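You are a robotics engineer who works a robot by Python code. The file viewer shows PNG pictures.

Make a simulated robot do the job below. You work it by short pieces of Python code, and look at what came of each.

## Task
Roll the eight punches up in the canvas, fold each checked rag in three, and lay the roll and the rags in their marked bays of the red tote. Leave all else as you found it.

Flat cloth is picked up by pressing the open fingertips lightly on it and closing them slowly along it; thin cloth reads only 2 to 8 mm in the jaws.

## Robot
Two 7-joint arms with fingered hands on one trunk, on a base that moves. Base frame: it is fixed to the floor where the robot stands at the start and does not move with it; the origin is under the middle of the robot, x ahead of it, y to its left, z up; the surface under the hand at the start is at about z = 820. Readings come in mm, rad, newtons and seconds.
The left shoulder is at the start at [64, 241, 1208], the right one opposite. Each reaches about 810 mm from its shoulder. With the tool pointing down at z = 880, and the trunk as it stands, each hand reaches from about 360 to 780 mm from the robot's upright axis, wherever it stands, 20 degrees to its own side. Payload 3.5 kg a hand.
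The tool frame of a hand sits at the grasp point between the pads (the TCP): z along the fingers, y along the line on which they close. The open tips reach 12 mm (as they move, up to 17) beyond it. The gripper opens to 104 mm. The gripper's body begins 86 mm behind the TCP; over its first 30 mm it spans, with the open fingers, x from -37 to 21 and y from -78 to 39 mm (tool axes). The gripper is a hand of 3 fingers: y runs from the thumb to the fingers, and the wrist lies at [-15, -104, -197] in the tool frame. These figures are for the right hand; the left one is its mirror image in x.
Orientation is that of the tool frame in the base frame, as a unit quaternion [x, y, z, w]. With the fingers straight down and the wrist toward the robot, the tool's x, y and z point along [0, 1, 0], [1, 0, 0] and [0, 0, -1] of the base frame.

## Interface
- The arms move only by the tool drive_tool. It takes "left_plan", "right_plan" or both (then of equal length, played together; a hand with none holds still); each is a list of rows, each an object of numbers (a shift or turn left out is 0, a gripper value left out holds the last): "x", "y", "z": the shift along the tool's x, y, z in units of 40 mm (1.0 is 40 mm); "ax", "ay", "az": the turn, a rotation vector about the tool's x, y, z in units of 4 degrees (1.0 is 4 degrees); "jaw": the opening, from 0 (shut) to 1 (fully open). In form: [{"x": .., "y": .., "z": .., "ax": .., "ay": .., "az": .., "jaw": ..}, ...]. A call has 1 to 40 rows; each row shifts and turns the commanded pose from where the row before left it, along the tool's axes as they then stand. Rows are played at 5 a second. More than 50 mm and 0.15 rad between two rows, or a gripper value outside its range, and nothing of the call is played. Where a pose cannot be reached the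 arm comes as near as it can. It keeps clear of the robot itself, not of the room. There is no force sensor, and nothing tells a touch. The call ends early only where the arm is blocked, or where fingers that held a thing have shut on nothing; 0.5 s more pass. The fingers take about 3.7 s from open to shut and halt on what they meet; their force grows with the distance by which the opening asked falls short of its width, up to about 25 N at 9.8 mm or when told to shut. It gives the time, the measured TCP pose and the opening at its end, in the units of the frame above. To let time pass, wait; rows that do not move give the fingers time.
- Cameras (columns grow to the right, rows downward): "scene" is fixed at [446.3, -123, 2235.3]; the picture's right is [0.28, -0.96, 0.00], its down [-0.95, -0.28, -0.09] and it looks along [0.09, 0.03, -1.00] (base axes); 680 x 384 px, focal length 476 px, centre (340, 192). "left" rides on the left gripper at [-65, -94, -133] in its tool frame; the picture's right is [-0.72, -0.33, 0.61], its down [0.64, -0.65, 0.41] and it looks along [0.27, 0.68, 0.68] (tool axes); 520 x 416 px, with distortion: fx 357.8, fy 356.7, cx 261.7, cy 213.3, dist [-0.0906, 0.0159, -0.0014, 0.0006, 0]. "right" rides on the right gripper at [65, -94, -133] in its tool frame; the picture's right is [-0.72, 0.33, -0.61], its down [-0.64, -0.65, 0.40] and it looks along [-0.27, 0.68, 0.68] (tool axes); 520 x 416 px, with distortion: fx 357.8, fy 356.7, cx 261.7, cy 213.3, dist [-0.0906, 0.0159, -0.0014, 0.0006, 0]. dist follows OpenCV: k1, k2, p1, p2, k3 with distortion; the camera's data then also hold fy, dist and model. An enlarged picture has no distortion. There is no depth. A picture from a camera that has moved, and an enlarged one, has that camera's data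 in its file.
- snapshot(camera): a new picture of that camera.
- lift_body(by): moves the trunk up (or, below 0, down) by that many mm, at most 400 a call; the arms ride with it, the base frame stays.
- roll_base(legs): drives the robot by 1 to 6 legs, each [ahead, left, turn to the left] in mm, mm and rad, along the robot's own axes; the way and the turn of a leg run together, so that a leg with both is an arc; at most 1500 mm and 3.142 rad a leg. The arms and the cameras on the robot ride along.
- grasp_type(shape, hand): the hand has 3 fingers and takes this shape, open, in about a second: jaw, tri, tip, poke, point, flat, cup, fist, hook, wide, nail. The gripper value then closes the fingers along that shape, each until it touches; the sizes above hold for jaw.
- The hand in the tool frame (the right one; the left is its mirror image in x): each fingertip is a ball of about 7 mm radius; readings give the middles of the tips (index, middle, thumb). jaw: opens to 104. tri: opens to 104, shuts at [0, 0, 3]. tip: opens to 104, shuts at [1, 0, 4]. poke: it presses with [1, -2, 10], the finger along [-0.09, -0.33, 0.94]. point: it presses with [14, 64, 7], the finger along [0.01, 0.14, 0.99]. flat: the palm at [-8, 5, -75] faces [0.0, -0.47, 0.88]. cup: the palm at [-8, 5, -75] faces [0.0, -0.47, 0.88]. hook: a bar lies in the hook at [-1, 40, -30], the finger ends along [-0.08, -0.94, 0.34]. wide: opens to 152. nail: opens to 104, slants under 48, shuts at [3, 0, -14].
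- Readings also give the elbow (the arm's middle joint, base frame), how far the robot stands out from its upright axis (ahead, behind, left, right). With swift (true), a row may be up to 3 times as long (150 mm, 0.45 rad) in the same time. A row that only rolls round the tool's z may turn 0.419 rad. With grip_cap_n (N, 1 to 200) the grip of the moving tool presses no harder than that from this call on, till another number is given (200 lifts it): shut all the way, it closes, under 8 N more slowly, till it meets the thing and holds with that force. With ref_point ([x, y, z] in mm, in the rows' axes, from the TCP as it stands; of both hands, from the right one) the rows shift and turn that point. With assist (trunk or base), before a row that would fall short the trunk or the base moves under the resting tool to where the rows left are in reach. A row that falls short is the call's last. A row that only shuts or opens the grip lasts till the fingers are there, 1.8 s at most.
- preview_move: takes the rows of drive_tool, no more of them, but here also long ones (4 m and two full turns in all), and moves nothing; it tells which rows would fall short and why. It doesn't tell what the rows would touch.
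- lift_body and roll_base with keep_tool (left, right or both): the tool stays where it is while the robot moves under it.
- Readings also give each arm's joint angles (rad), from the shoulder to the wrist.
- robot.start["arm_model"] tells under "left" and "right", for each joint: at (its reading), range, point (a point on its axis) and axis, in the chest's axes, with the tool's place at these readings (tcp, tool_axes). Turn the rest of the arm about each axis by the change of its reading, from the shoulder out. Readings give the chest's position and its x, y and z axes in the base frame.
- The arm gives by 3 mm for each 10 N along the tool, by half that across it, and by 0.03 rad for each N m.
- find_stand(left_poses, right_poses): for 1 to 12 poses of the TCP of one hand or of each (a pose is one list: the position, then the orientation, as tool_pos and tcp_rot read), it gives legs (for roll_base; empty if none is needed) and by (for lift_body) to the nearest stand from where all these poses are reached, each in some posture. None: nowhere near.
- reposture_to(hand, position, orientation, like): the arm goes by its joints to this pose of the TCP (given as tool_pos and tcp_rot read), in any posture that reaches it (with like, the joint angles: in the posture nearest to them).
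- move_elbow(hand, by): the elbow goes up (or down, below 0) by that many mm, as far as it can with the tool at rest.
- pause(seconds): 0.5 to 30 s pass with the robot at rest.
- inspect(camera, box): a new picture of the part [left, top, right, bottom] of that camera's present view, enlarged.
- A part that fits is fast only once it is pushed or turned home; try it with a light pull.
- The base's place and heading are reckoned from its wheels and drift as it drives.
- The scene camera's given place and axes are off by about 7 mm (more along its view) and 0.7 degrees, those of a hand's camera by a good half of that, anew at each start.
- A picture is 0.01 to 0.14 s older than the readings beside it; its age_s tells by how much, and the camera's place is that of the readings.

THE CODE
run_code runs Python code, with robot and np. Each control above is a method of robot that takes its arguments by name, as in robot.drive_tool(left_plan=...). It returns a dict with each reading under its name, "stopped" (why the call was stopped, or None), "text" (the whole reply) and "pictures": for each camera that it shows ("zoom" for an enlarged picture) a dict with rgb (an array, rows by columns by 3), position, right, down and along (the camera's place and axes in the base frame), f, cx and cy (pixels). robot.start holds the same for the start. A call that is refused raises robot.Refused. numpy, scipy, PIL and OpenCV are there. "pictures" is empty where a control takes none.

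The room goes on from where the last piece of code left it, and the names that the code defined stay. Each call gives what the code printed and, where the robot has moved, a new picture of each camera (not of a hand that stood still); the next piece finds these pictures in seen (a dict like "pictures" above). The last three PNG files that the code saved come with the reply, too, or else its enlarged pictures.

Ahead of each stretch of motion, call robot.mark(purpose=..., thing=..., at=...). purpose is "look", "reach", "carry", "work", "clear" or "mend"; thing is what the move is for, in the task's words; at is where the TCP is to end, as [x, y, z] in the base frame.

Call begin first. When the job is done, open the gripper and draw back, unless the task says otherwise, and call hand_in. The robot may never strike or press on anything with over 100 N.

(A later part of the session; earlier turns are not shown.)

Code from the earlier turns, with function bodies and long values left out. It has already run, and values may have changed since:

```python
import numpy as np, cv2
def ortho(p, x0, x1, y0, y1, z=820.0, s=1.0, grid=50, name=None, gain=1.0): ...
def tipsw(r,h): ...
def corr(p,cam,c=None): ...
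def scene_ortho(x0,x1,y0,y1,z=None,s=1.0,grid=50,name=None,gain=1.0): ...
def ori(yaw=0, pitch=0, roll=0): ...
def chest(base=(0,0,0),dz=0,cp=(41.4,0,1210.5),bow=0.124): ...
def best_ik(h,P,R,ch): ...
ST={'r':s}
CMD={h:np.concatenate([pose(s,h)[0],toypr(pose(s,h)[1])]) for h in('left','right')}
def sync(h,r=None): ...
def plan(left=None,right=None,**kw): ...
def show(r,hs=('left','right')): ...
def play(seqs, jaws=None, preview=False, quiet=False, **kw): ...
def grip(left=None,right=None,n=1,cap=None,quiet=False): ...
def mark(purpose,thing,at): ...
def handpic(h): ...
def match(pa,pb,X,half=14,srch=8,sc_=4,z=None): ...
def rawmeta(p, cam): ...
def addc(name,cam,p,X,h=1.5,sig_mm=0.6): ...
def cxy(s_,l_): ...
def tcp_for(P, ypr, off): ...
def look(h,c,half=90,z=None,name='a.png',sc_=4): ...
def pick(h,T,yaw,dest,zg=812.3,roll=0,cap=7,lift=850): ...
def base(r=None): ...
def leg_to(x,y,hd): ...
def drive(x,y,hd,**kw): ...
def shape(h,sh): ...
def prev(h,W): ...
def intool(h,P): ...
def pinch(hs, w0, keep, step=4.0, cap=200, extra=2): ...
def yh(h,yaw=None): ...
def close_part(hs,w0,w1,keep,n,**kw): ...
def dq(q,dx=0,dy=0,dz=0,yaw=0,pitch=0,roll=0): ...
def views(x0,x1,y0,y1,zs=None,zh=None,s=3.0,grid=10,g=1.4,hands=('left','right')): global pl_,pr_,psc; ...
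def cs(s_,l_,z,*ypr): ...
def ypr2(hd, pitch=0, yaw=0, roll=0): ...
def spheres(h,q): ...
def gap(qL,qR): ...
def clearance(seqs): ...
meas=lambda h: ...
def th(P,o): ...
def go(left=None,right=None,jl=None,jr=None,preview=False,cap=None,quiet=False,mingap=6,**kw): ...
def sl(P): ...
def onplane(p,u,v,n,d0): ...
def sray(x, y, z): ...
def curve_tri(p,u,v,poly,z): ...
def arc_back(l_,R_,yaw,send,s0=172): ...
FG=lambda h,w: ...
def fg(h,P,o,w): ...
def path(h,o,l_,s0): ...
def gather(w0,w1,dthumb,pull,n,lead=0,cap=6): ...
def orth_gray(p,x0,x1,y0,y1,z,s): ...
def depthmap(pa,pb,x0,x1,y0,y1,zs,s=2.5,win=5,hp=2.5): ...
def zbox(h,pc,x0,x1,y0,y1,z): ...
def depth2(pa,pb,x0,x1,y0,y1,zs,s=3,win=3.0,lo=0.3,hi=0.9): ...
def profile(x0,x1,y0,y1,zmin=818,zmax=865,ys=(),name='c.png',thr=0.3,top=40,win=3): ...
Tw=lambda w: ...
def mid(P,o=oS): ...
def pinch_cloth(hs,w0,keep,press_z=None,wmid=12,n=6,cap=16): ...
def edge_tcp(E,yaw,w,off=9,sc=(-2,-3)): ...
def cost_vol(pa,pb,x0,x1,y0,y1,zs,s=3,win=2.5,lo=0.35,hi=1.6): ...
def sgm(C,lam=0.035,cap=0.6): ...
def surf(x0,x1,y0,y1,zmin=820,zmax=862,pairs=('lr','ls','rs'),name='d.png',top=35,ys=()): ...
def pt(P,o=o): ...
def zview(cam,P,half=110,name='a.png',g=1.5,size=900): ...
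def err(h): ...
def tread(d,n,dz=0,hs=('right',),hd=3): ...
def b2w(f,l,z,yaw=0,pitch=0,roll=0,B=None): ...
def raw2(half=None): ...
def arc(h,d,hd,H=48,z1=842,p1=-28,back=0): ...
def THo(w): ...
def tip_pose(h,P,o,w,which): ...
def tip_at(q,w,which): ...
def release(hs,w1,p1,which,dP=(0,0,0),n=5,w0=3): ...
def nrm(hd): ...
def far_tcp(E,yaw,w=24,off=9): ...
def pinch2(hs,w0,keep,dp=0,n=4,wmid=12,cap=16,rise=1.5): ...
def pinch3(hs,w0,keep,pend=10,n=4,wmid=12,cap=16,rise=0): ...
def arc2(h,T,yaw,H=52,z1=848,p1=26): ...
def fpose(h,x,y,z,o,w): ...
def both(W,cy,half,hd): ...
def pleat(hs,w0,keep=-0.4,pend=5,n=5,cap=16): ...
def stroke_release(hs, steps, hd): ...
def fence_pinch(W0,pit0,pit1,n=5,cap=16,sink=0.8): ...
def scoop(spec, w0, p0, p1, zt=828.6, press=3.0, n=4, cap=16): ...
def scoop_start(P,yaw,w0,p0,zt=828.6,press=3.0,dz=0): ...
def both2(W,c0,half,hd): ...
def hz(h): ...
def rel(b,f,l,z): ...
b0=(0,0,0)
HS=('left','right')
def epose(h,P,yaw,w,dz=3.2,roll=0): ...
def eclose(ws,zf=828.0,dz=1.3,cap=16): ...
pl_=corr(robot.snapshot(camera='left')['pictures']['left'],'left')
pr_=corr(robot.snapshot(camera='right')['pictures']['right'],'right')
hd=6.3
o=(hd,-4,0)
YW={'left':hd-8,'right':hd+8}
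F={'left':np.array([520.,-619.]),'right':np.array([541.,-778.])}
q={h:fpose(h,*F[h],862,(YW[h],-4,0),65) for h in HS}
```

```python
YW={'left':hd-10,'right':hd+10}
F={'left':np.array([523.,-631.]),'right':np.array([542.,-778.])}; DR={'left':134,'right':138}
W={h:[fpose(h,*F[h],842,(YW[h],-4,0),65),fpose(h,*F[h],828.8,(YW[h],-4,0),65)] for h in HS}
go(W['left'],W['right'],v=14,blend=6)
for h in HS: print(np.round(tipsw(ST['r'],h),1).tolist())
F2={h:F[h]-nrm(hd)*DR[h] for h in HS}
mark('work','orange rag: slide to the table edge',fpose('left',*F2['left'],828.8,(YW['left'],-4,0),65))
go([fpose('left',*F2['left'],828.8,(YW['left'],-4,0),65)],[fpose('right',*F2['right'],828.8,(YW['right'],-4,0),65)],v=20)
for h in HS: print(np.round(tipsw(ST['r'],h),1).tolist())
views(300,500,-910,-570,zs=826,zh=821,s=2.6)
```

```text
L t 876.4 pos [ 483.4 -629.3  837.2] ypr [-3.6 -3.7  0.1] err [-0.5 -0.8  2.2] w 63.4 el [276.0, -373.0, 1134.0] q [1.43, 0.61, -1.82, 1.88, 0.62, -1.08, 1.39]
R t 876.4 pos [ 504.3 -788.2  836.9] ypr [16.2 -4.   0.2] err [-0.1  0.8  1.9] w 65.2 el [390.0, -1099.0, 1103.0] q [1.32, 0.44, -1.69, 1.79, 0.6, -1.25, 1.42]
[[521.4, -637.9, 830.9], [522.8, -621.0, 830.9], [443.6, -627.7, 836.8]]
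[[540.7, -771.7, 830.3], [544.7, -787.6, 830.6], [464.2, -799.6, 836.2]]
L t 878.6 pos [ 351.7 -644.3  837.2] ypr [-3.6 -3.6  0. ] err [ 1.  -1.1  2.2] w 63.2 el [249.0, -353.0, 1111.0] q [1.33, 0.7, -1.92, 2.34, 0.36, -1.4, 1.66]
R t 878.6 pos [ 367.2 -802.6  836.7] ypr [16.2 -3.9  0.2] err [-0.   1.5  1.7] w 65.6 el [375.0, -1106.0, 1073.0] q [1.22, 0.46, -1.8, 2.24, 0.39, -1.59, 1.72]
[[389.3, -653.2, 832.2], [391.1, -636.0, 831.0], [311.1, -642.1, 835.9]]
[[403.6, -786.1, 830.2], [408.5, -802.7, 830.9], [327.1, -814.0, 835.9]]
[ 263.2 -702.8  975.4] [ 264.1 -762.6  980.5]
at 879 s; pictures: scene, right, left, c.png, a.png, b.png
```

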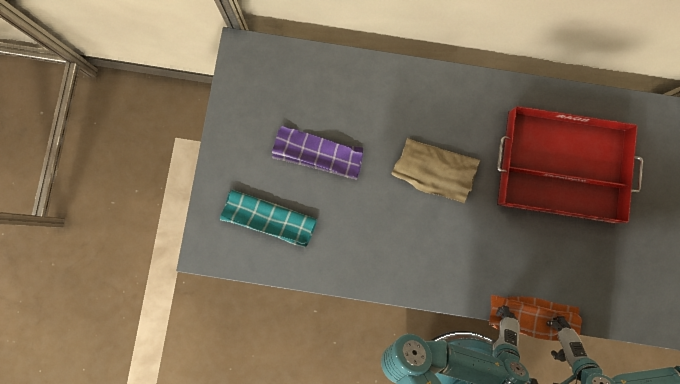

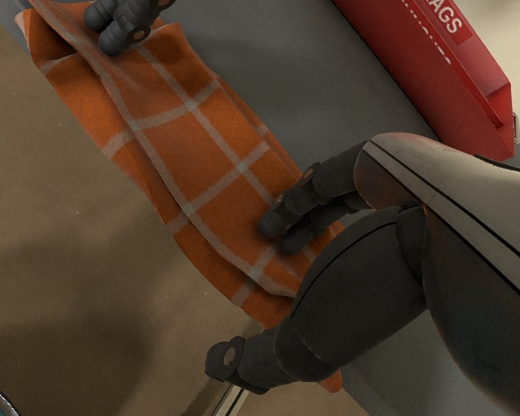

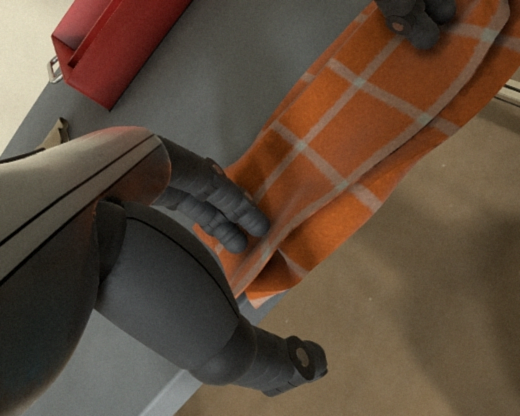

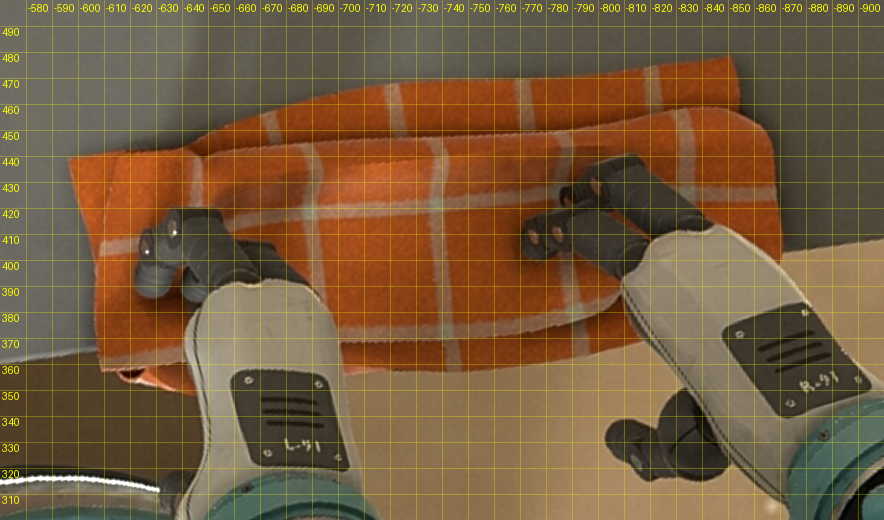

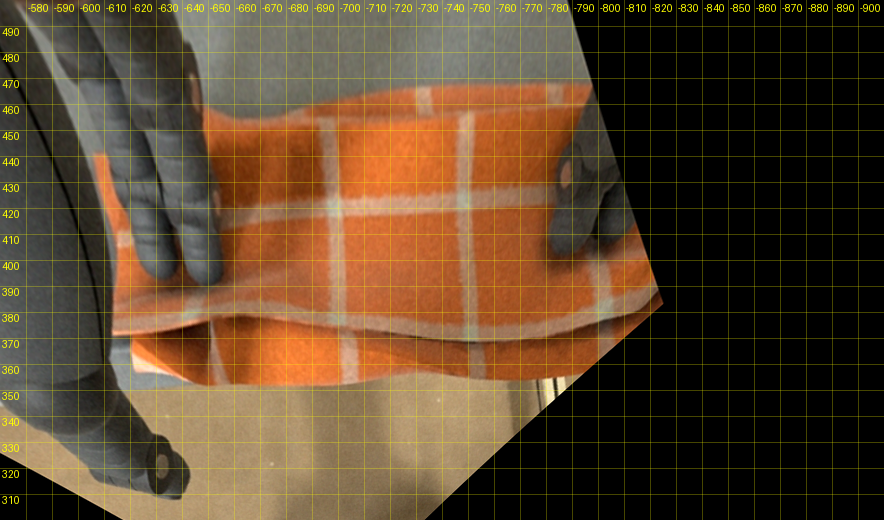

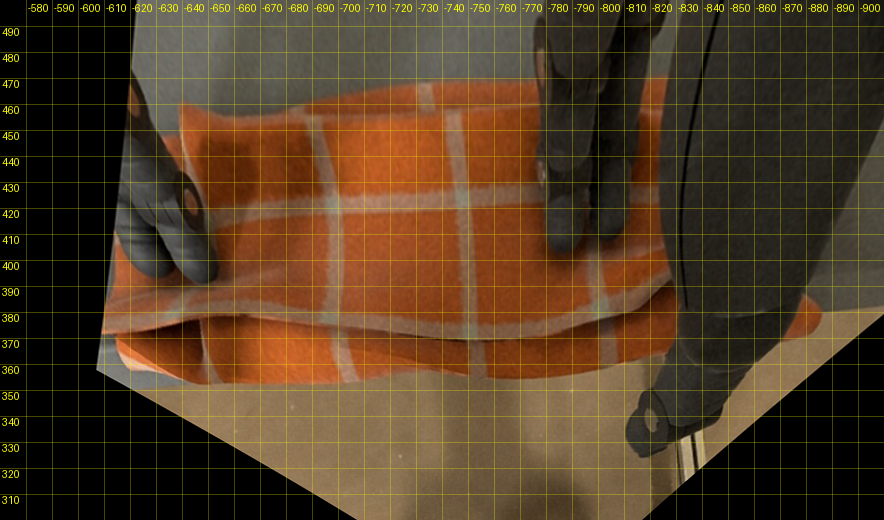

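```python
def edge_scoop(F2,steps,zf=828.9,preview=False):
    seqs={h:np.array([fpose(h,*(F2[h]-nrm(hd)*b),zf,(YW[h],p,0),w) for b,w,p in steps]) for h in F2}
    print('gap',clearance(seqs)[0])
    return play(seqs,{h:{k:s[1] for k,s in enumerate(steps)} for h in F2},preview=preview,**({} if preview else dict(grip_cap_n=16)))
steps=[(2,61,0),(5,56,6),(8,51,13),(9,46,19),(9,41,23),(9,36,25),(9,31,26),(9,26,27),(9,22,27)]
r=edge_scoop(F2,steps,preview=True)
```

```text
gap (np.float64(23.9), (np.int64(0), np.int64(0)))
9 rows; right hand would fall short: row 4, 5 (row 4: the arm would meet the robot's body; short by 2.0 mm and 0.07 rad; another posture of the arm reaches the last pose; with assist the robot looks for a place from which the rows are in reach)
left fingertips at the last pose, as now bent (base frame): [[399.0, -654.0, 839.0], [400.0, -637.0, 839.0], [328.0, -644.0, 803.0]]
right fingertips at the last pose, as now bent (base frame): [[413.0, -782.0, 839.0], [418.0, -798.0, 839.0], [345.0, -808.0, 803.0]]
at 879 s; pictures: scene
```

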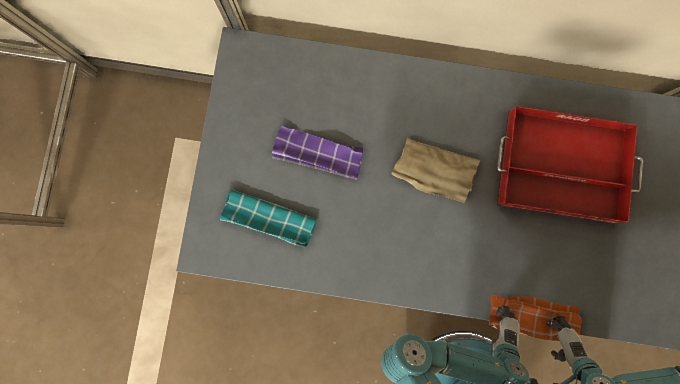

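```python
C0={h:CMD[h].copy() for h in HS}
r=robot.roll_base(legs=[[-70,15,0]],keep_tool='both'); ST['r']=r; show(r); print(base())
for h in HS: print(np.round(tipsw(r,h),1).tolist())
views(300,500,-910,-570,zs=826,zh=821,s=2.6)
```

```text
L t 881.3 pos [ 350.7 -644.8  837.5] ypr [-3.6 -3.7  0. ] err [-0.  -1.6  2.5] w 64.0 el [198.0, -364.0, 1124.0] q [1.4, 0.63, -1.86, 2.11, 0.51, -1.24, 1.54]
R t 881.3 pos [ 366.7 -803.   836.9] ypr [16.2 -4.   0.2] err [-0.5  1.1  1.9] w 65.0 el [310.0, -1116.0, 1095.0] q [1.29, 0.51, -1.74, 2.06, 0.5, -1.39, 1.57]
[ -51.4 -801.7    8. ]
[[389.3, -653.3, 831.7], [390.1, -636.5, 831.2], [310.1, -642.6, 836.3]]
[[402.0, -786.1, 830.3], [407.4, -802.3, 829.7], [326.6, -814.4, 836.2]]
[ 262.6 -703.   976. ] [ 263.8 -763.   980.7]
at 881 s; pictures: scene, c.png, a.png, b.png
```

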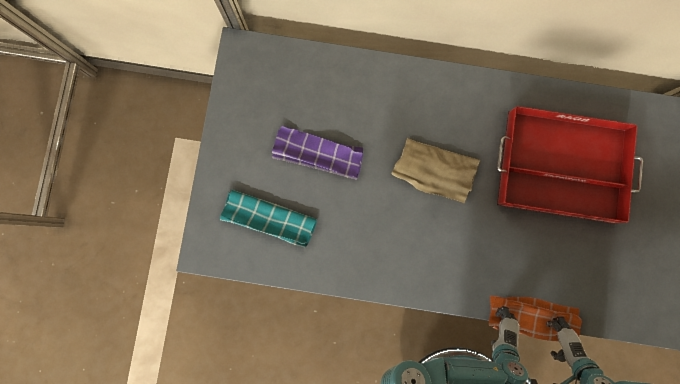

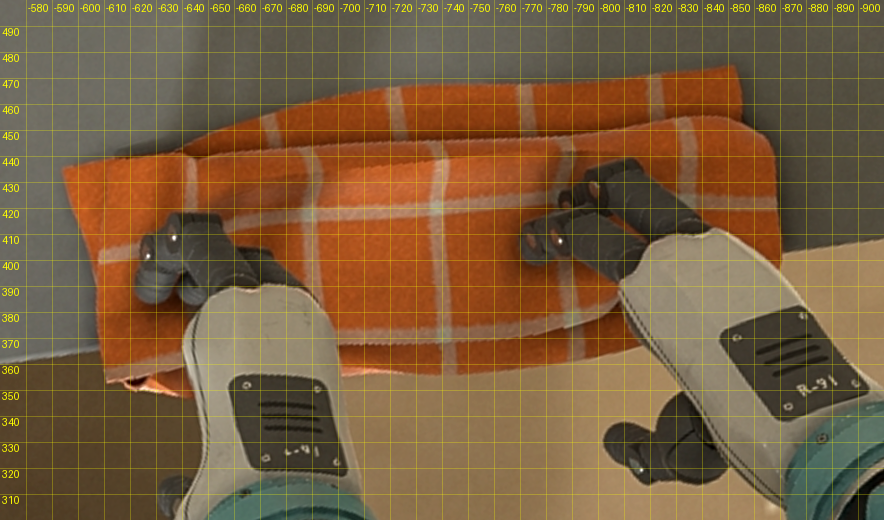

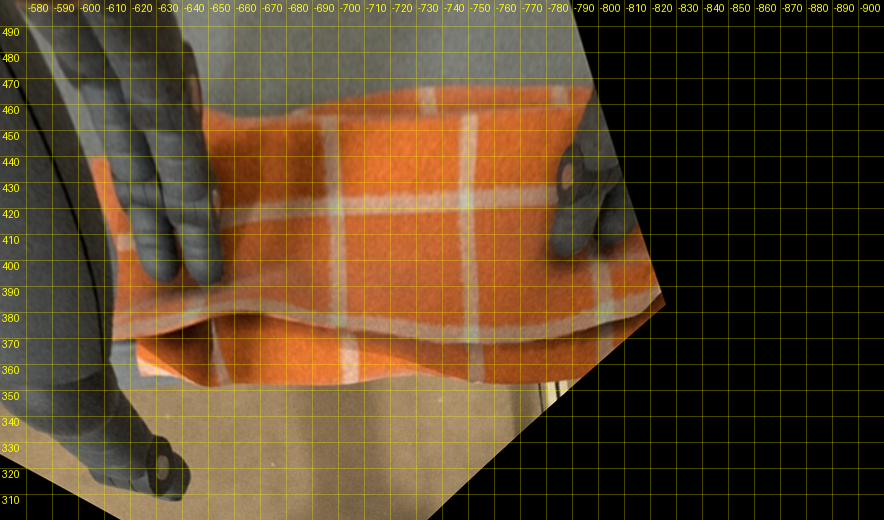

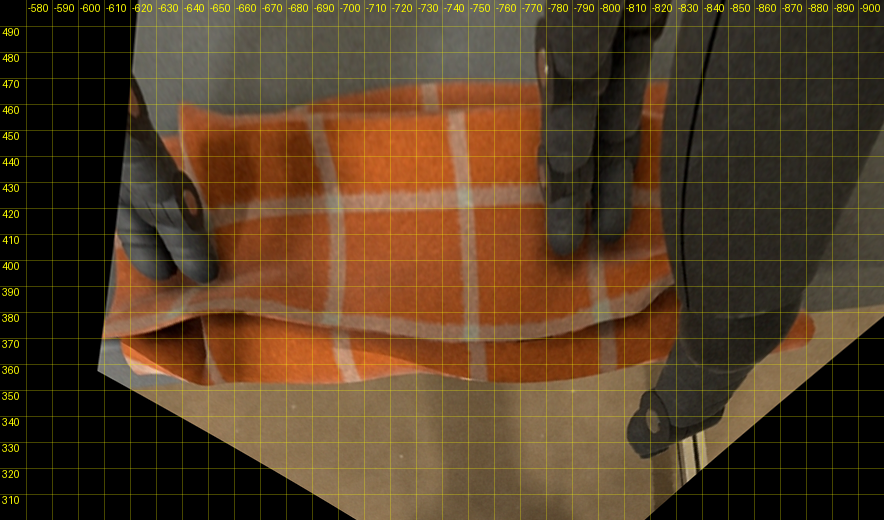

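```python
steps=[(2,61,0),(4,56,6),(7,51,13),(8,46,19),(8,41,23),(8,36,25),(8,31,26),(8,26,27),(8,22,27)]
r=edge_scoop(F2,steps,preview=True)
assert 'every row is in reach' in r['text']
mark('reach','orange rag',fpose('left',*(F2['left']-nrm(hd)*8),828.9,(YW['left'],10,0),4))
r=edge_scoop(F2,steps)
for h in HS: print(np.round(tipsw(r,h),1).tolist())
raw2(110)
```

```text
gap (np.float64(23.9), (np.int64(0), np.int64(0)))
9 rows; every row is in reach
left fingertips at the last pose, as now bent (base frame): [[401.0, -655.0, 841.0], [402.0, -638.0, 841.0], [330.0, -645.0, 805.0]]
right fingertips at the last pose, as now bent (base frame): [[413.0, -782.0, 839.0], [418.0, -799.0, 839.0], [346.0, -808.0, 804.0]]
gap (np.float64(23.9), (np.int64(0), np.int64(0)))
L t 883.5 pos [ 365.1 -646.9  826.9] ypr [-3.6 27.3 -0.2] err [ 0.8 -1.5  3.1] w 24.2 el [164.0, -363.0, 1064.0] q [1.14, 0.65, -1.99, 2.12, -0.4, -1.37, 1.85]
R t 883.5 pos [ 380.  -797.7  826.4] ypr [16.3 27.   0.2] err [0.  1.3 2.6] w 20.4 el [283.0, -1118.0, 1045.0] q [1.11, 0.5, -1.96, 2.07, -0.35, -1.52, 1.84]
[[378.7, -653.4, 831.7], [380.6, -637.0, 832.5], [357.9, -647.7, 823.2]]
[[389.6, -788.2, 829.3], [398.9, -803.1, 830.8], [370.3, -799.2, 820.4]]
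left [np.float64(160.7611325658533), np.float64(194.78128741124937), np.float64(380.7611325658533), np.float64(370.78128741124937)] (417, 520, 3) 1.3461538461538463
right [np.float64(147.0308749051291), np.float64(197.60123440515792), np.float64(367.0308749051291), np.float64(373.6012344051579)] (417, 520, 3) 1.3461538461538463
at 884 s; pictures: scene, right, left, a.png, b.png
```

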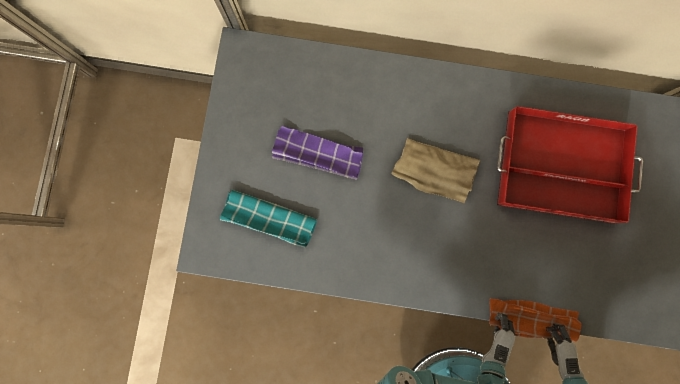

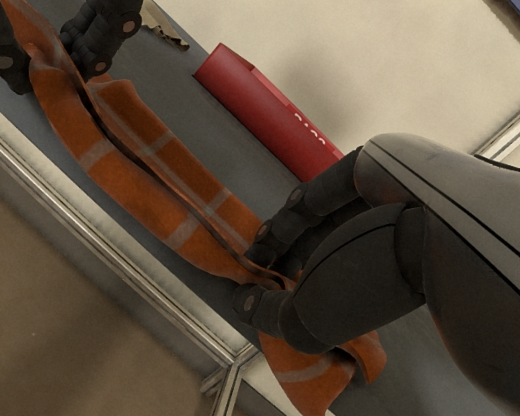

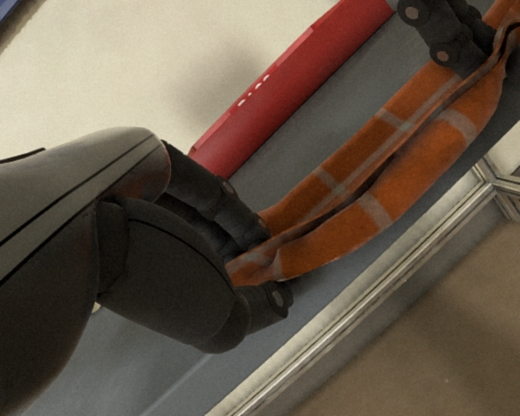

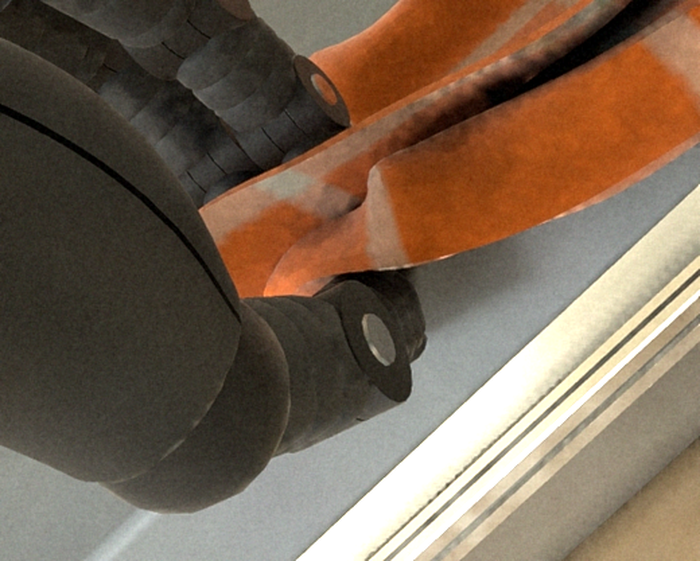

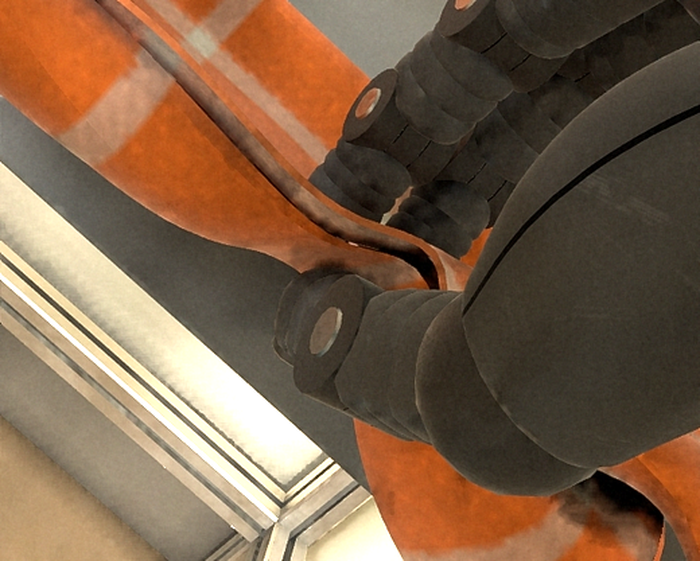

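```python
seqs={h:np.array([fpose(h,*(F2[h]-nrm(hd)*9),z,(YW[h],p,0),w) for z,p,w in[(830,23,14),(831,18,8),(832,15,6),(832,15,6)]]) for h in HS}
r=play(seqs,{h:{0:0} for h in HS},grip_cap_n=16)
for h in HS: print(np.round(tipsw(r,h),1).tolist(),r[h+'_fingertips'])
raw2(110)
```

```text
L t 885.7 pos [ 370.5 -647.7  835.7] ypr [-3.7 15.1 -0. ] err [ 0.2 -1.7  2.9] w 7.0 el [180.0, -361.0, 1091.0] q [1.25, 0.65, -1.9, 2.14, -0.02, -1.31, 1.71]
R t 885.7 pos [ 385.5 -796.3  835. ] ypr [16.2 15.2  0.1] err [-0.2  0.8  2.2] w 6.4 el [297.0, -1118.0, 1071.0] q [1.2, 0.51, -1.86, 2.1, 0.0, -1.45, 1.73]
[[379.5, -653.2, 835.0], [380.5, -637.5, 835.0], [365.1, -647.5, 833.9]] [[-4.9, 8.8, 3.1], [10.8, 8.8, 3.1], [-0.1, -5.7, 0.3]]
[[392.2, -789.9, 833.1], [396.0, -804.7, 834.2], [378.5, -797.6, 831.7]] [[4.3, 7.4, 4.0], [-11.0, 7.3, 2.8], [0.7, -7.7, 1.3]]
left [np.float64(161.14615164481785), np.float64(195.21846594646644), np.float64(381.14615164481785), np.float64(371.21846594646644)] (417, 520, 3) 1.3461538461538463
right [np.float64(148.0900447029644), np.float64(195.85062761757985), np.float64(368.0900447029644), np.float64(371.85062761757985)] (417, 520, 3) 1.3461538461538463
at 886 s; pictures: scene, right, left, a.png, b.png
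```

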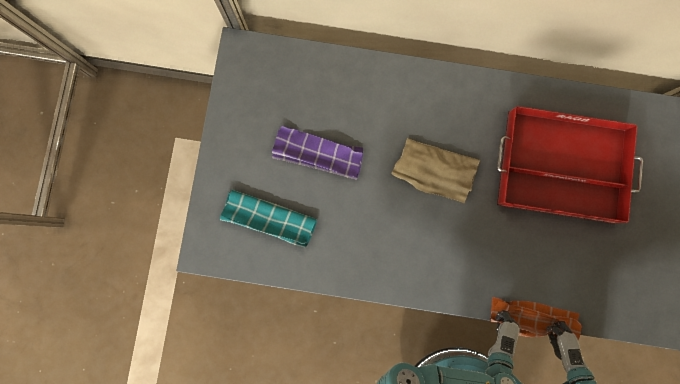

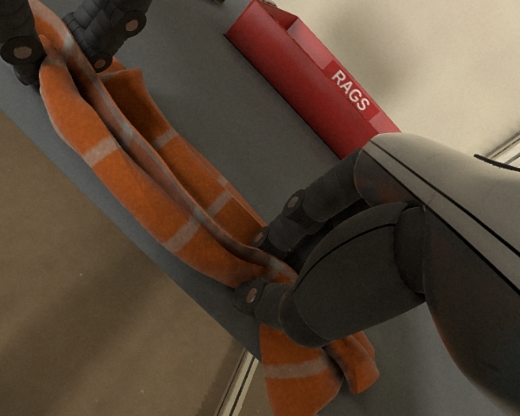

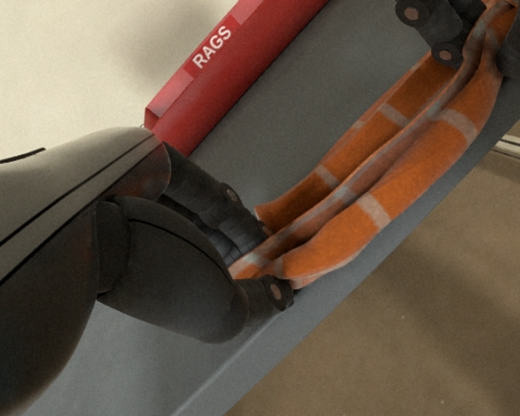

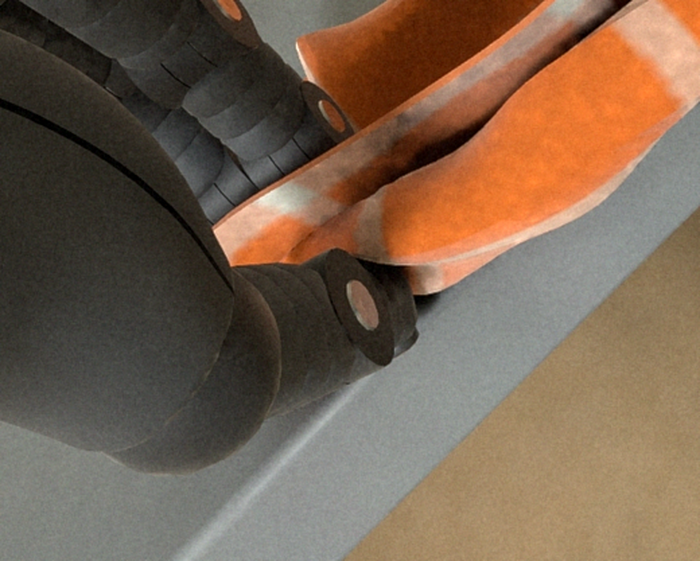

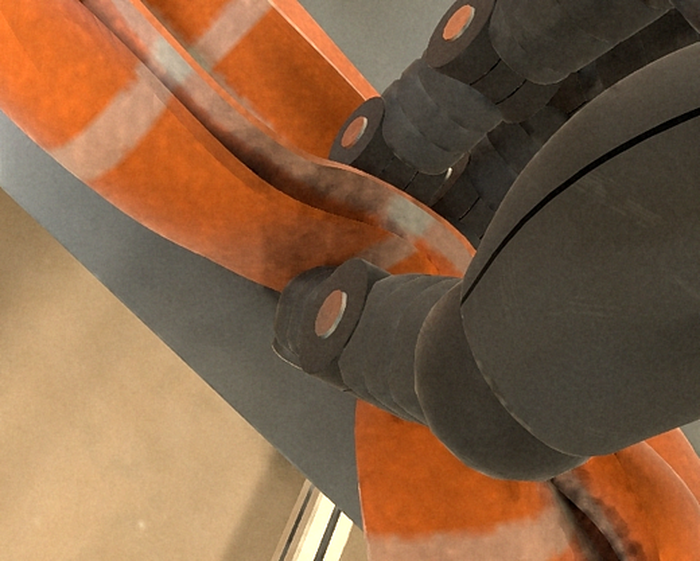

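```python
def mv(h,f,z,p=None,l=0):
    q=CMD[h].copy(); q[:2]+=nrm(hd)*f+nrm(hd+90)*l; q[2]=z
    if p is not None: q[4]=p
    return q
mark('carry','orange rag',(880,-640,845))
go([mv('left',14,865),mv('left',60,925),mv('left',130,985)],[mv('right',14,865),mv('right',60,925),mv('right',130,985)],v=22,blend=25)
zview('left',CMD['left'][:3]+[0,-50,-35],170,'a.png',g=1.6); zview('right',CMD['right'][:3]+[0,20,-35],170,'b.png',g=1.9)
scene_ortho(420,620,-900,-560,z=950,s=2.6,grid=10,name='c.png',gain=1.3);
```

```text
L t 888.9 pos [ 499.5 -633.3  988.6] ypr [-3.7 15.1 -0. ] err [-0.  -1.6  3.6] w 4.8 el [215.0, -366.0, 1193.0] q [1.65, 0.62, -1.71, 1.92, 0.58, -1.12, 1.39]
R t 888.9 pos [ 514.7 -782.4  986.4] ypr [16.2 15.1  0.1] err [-0.3  0.4  1.4] w 5.6 el [331.0, -1116.0, 1169.0] q [1.56, 0.52, -1.6, 1.9, 0.53, -1.27, 1.41]
left [np.float64(219.9641149411301), np.float64(120.92818310198021), 520, np.float64(392.9281831019802)] (417, 520, 3) 1.7307692307692308
right [np.float64(20.95792745276367), np.float64(152.92832041462162), np.float64(360.95792745276367), 416] (417, 520, 3) 1.7307692307692308
at 889 s; pictures: scene, right, left, a.png, b.png, c.png
```

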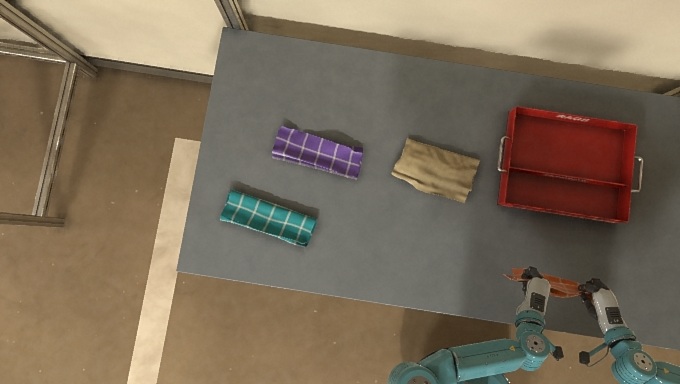

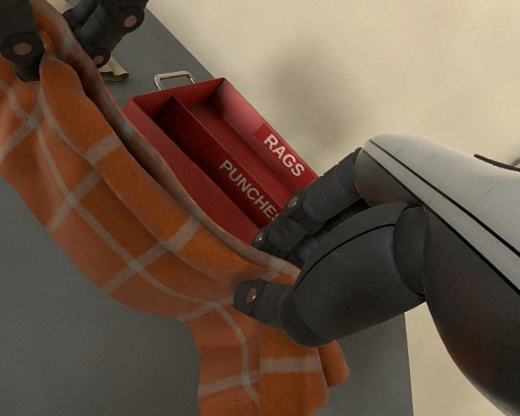

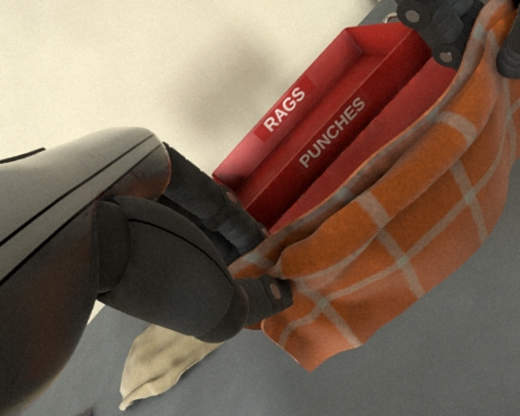

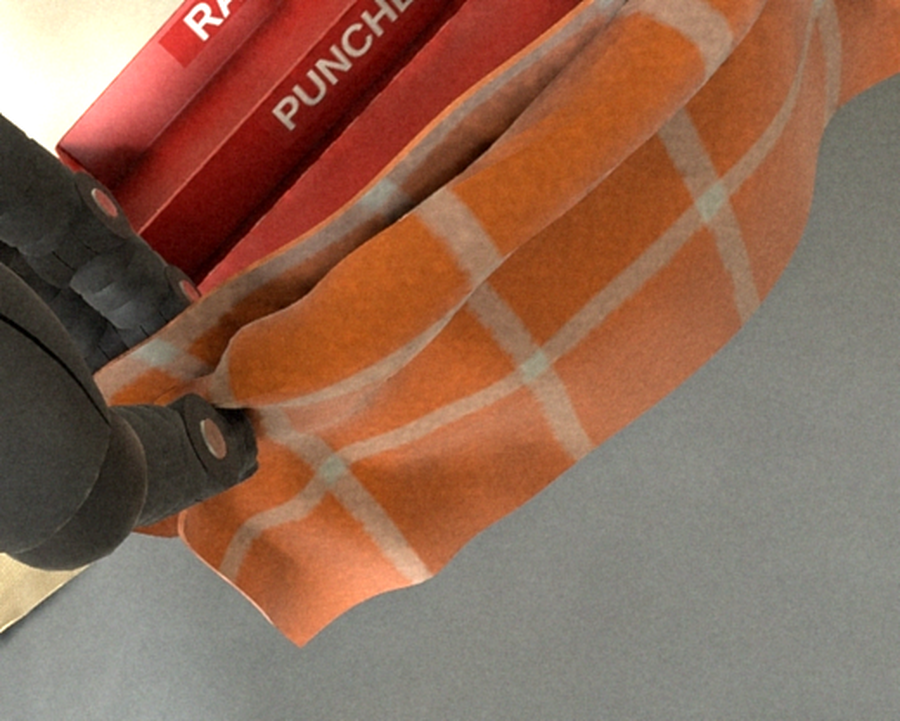

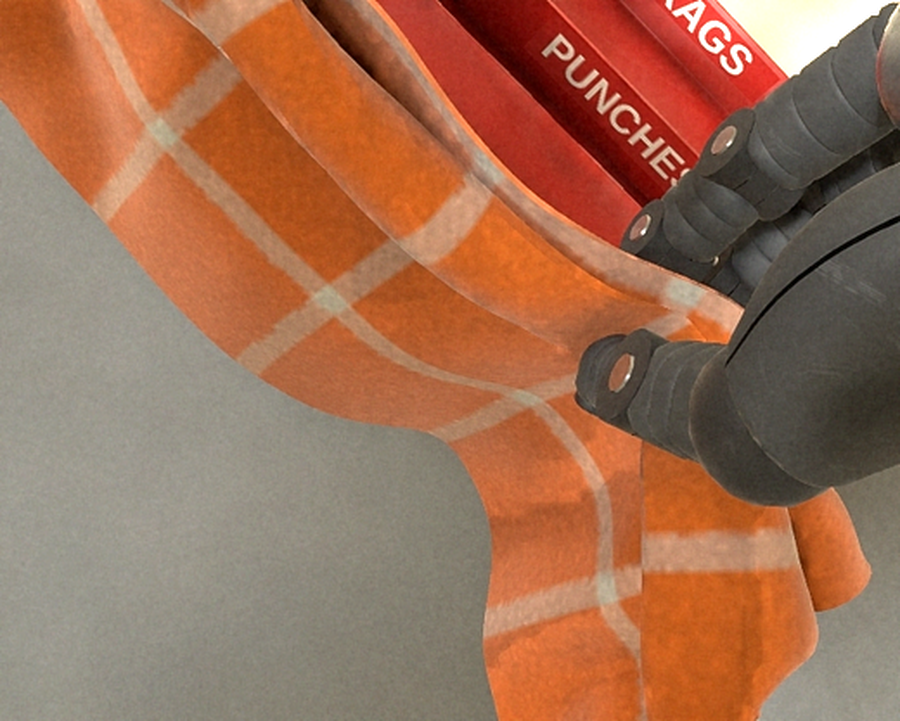

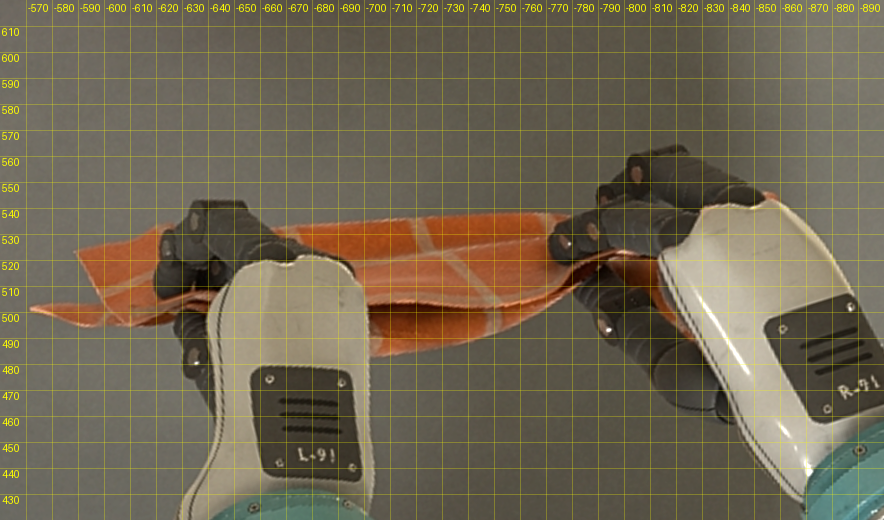

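```python
for h in HS: sync(h)
go([mv('left',60,1022,14)],[mv('right',60,1022,14)],v=22,quiet=True)
r=drive(256,-772,6.8)
views(680,1060,-920,-490,zs=890,zh=890,s=2.0,grid=20)
```

```text
base [ 255.9 -769.     6.7] uv [-132.7 -555.8] chest [299.8, -763.4, 1211.1]
L t 893.6 pos [ 872.2 -609.8 1021.4] ypr [-4.9 14.3 -0. ] err [0. 0. 0.] w 4.8 el [550.0, -364.0, 1214.0] q [1.72, 0.53, -1.68, 1.65, 0.77, -1.0, 1.21]
R t 893.6 pos [ 884.3 -760.2 1020.9] ypr [14.8 13.7  0.1] err [0. 0. 0.] w 5.6 el [640.0, -1073.0, 1192.0] q [1.64, 0.45, -1.56, 1.63, 0.7, -1.16, 1.22]
[ 744.2 -662.6 1126.7] [ 744.3 -727.9 1131.2]
at 894 s; pictures: scene, right, left, c.png, a.png, b.png
```

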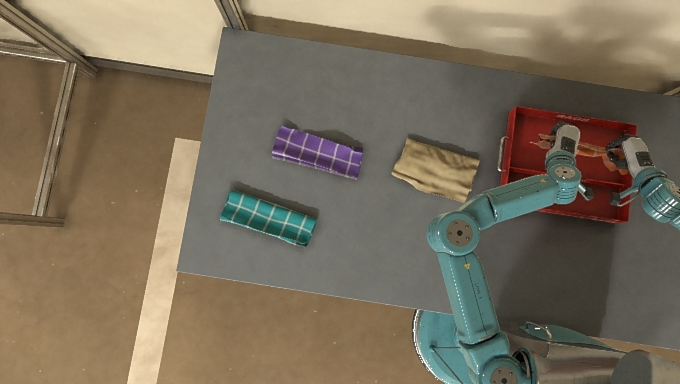

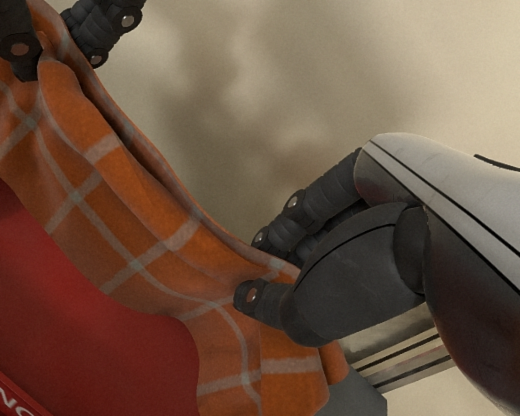

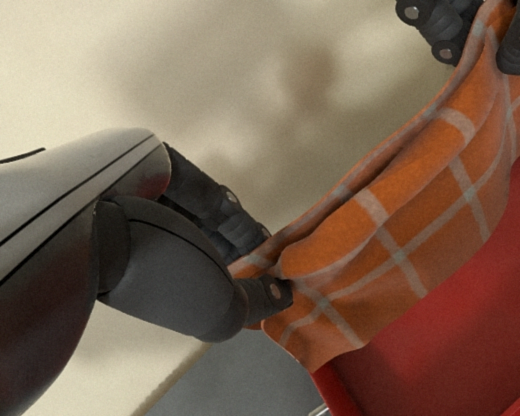

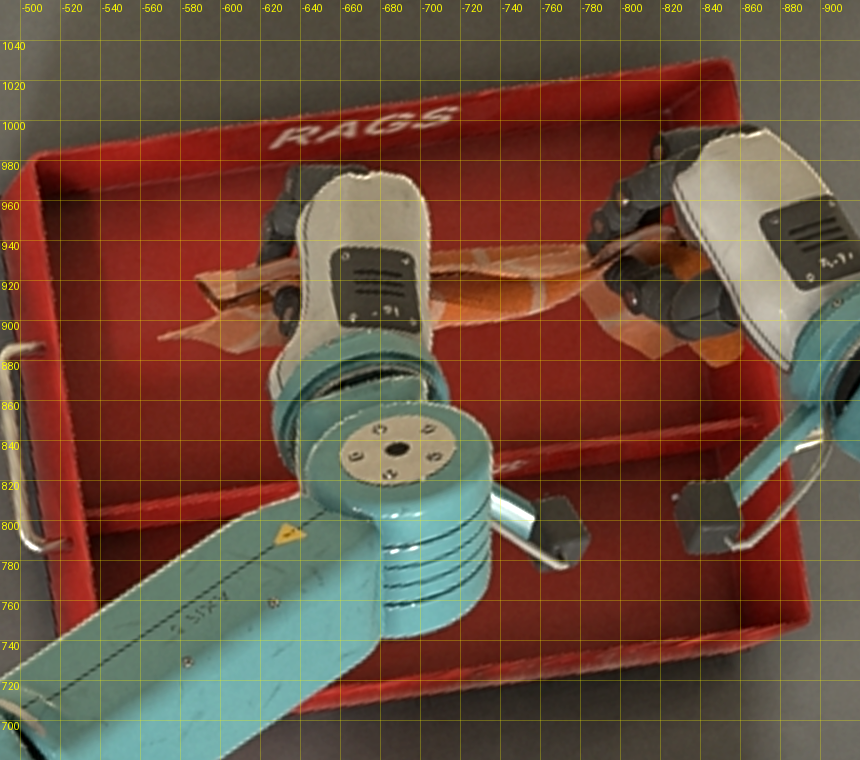

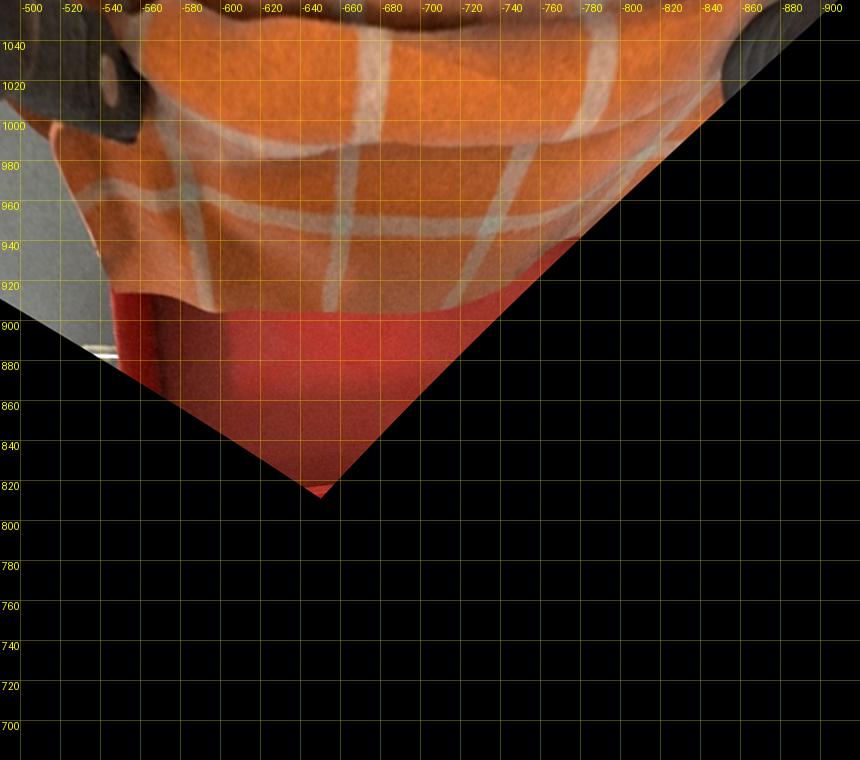

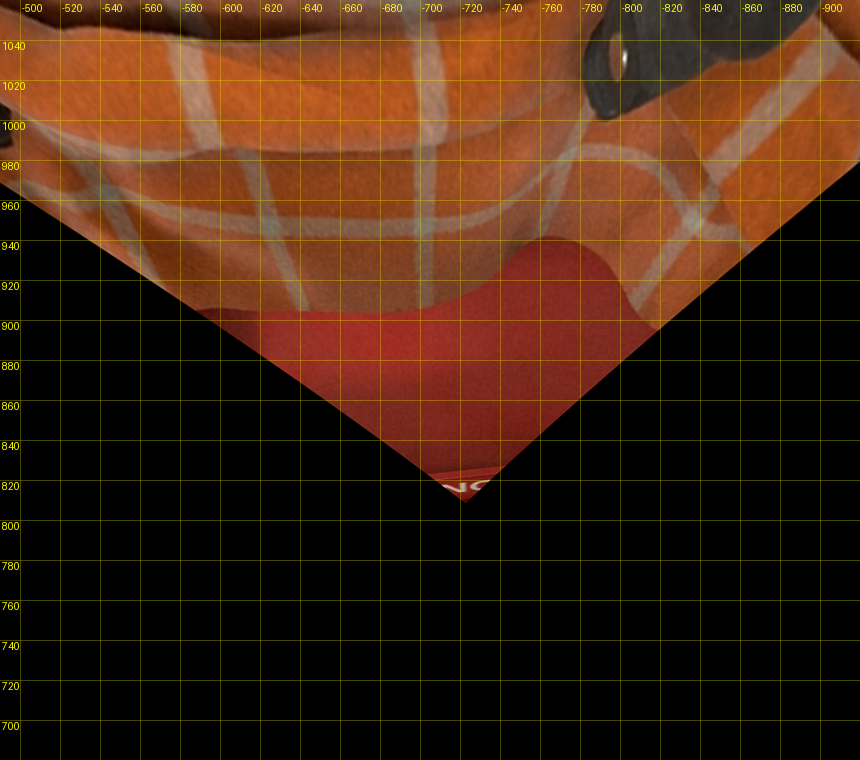

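```python
D0=np.array([820.5,-685.]); TH=6.2
def tb(s,l,z): return np.array([*(D0+nrm(TH)*s+nrm(TH+90)*l),z])
def tsl(P): d=np.array(P[:2])-D0; return np.round([d@nrm(TH),d@nrm(TH+90)],1)
print(tsl(CMD['left']),tsl(CMD['right']))
LL={'left':60.,'right':-91.}; YW={'left':TH-10,'right':TH+10}
path1=[(135,975,14),(156,935,14),(155,908,12),(138,898,9),(116,884,6)]
W={h:[[*tb(s,LL[h],z),YW[h],p,0] for s,z,p in path1] for h in HS}
mark('carry','orange rag',tb(80,60,838))
go(W['left'],W['right'],v=18,blend=14)
scene_ortho(780,1060,-900,-500,z=830,s=2.2,grid=20,name='c.png',gain=1.4);
```

```text
[59.5 69.2] [ 55.3 -81.7]
L t 897.2 pos [ 929.6 -613.1  884.4] ypr [-3.7  6.2 -0.2] err [ 0.3 -0.3  0.4] w 4.8 el [577.0, -445.0, 1143.0] q [1.49, 0.24, -1.7, 1.0, 0.89, -0.74, 0.94]
R t 897.2 pos [ 946.4 -762.8  884.2] ypr [16.3  6.1 -0.1] err [0.8 0.1 0.2] w 5.6 el [640.0, -1007.0, 1131.0] q [1.43, 0.23, -1.59, 1.0, 0.82, -0.8, 0.91]
at 897 s; pictures: scene, right, left, c.png
```

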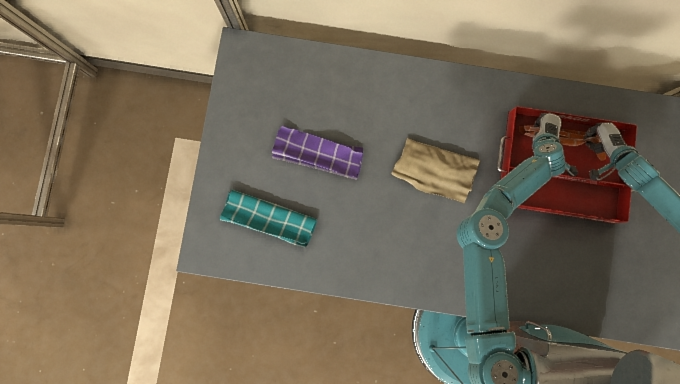

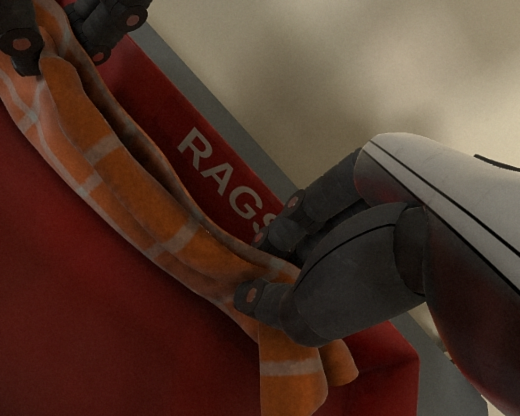

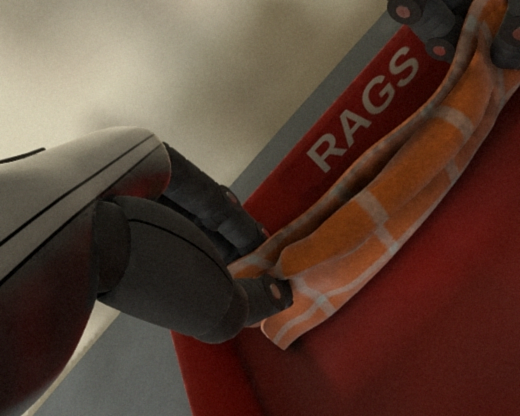

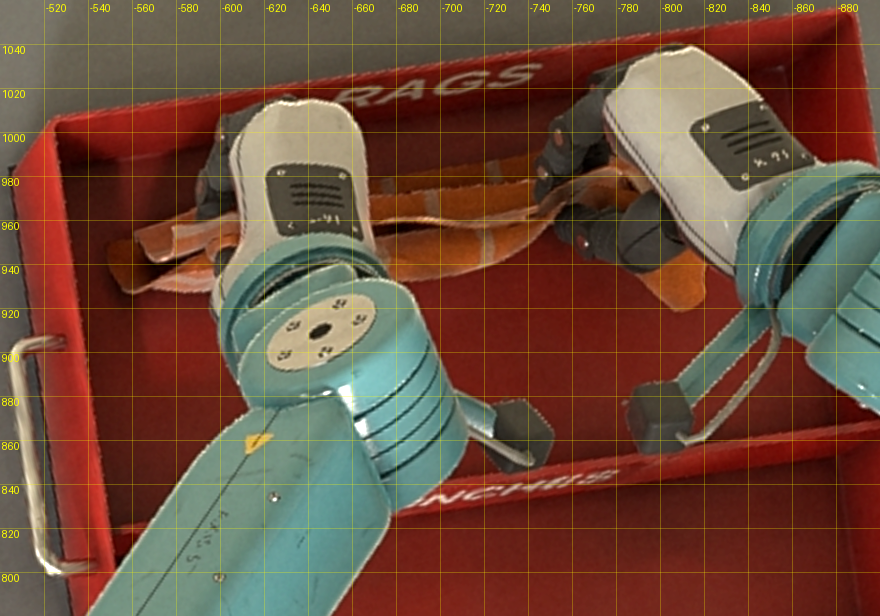

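```python
path2=[(98,870,3,-5,5),(85,852,1,-9,10),(79,838.5,0,-10,12)]
W={h:[[*tb(s,LL[h]+dl,z),YW[h]+(dy if h=='right' else 0),p,0] for s,z,p,dl,dy in path2] for h in HS}
go(W['left'],W['right'],v=14,blend=10)
scene_ortho(780,1060,-900,-500,z=830,s=2.2,grid=20,name='c.png',gain=1.4);
zview('left',CMD['left'][:3]+[10,-40,0],170,'a.png',g=2); zview('right',CMD['right'][:3]+[0,0,0],170,'b.png',g=2.2);
```

```text
L t 898.8 pos [ 894.4 -626.9  842.4] ypr [-3.6  0.2 -0.1] err [ 0.8 -0.1  3.9] w 4.8 el [575.0, -451.1, 1130.0] q [1.44, 0.22, -1.75, 1.02, 0.92, -0.79, 0.97]
R t 898.8 pos [ 909.9 -776.8  840. ] ypr [28.2  0.1  0.3] err [-0.   0.1  1.5] w 3.0 el [635.0, -1028.0, 1118.0] q [1.39, 0.3, -1.63, 1.03, 1.04, -0.72, 0.6]
left [np.float64(157.25844129220133), np.float64(82.1920510068972), np.float64(497.2584412922013), np.float64(354.1920510068972)] (417, 520, 3) 1.7307692307692308
right [np.float64(87.13926610283323), np.float64(149.3023779261594), np.float64(427.13926610283323), 416] (417, 520, 3) 1.7307692307692308
at 899 s; pictures: scene, right, left, c.png, a.png, b.png
```

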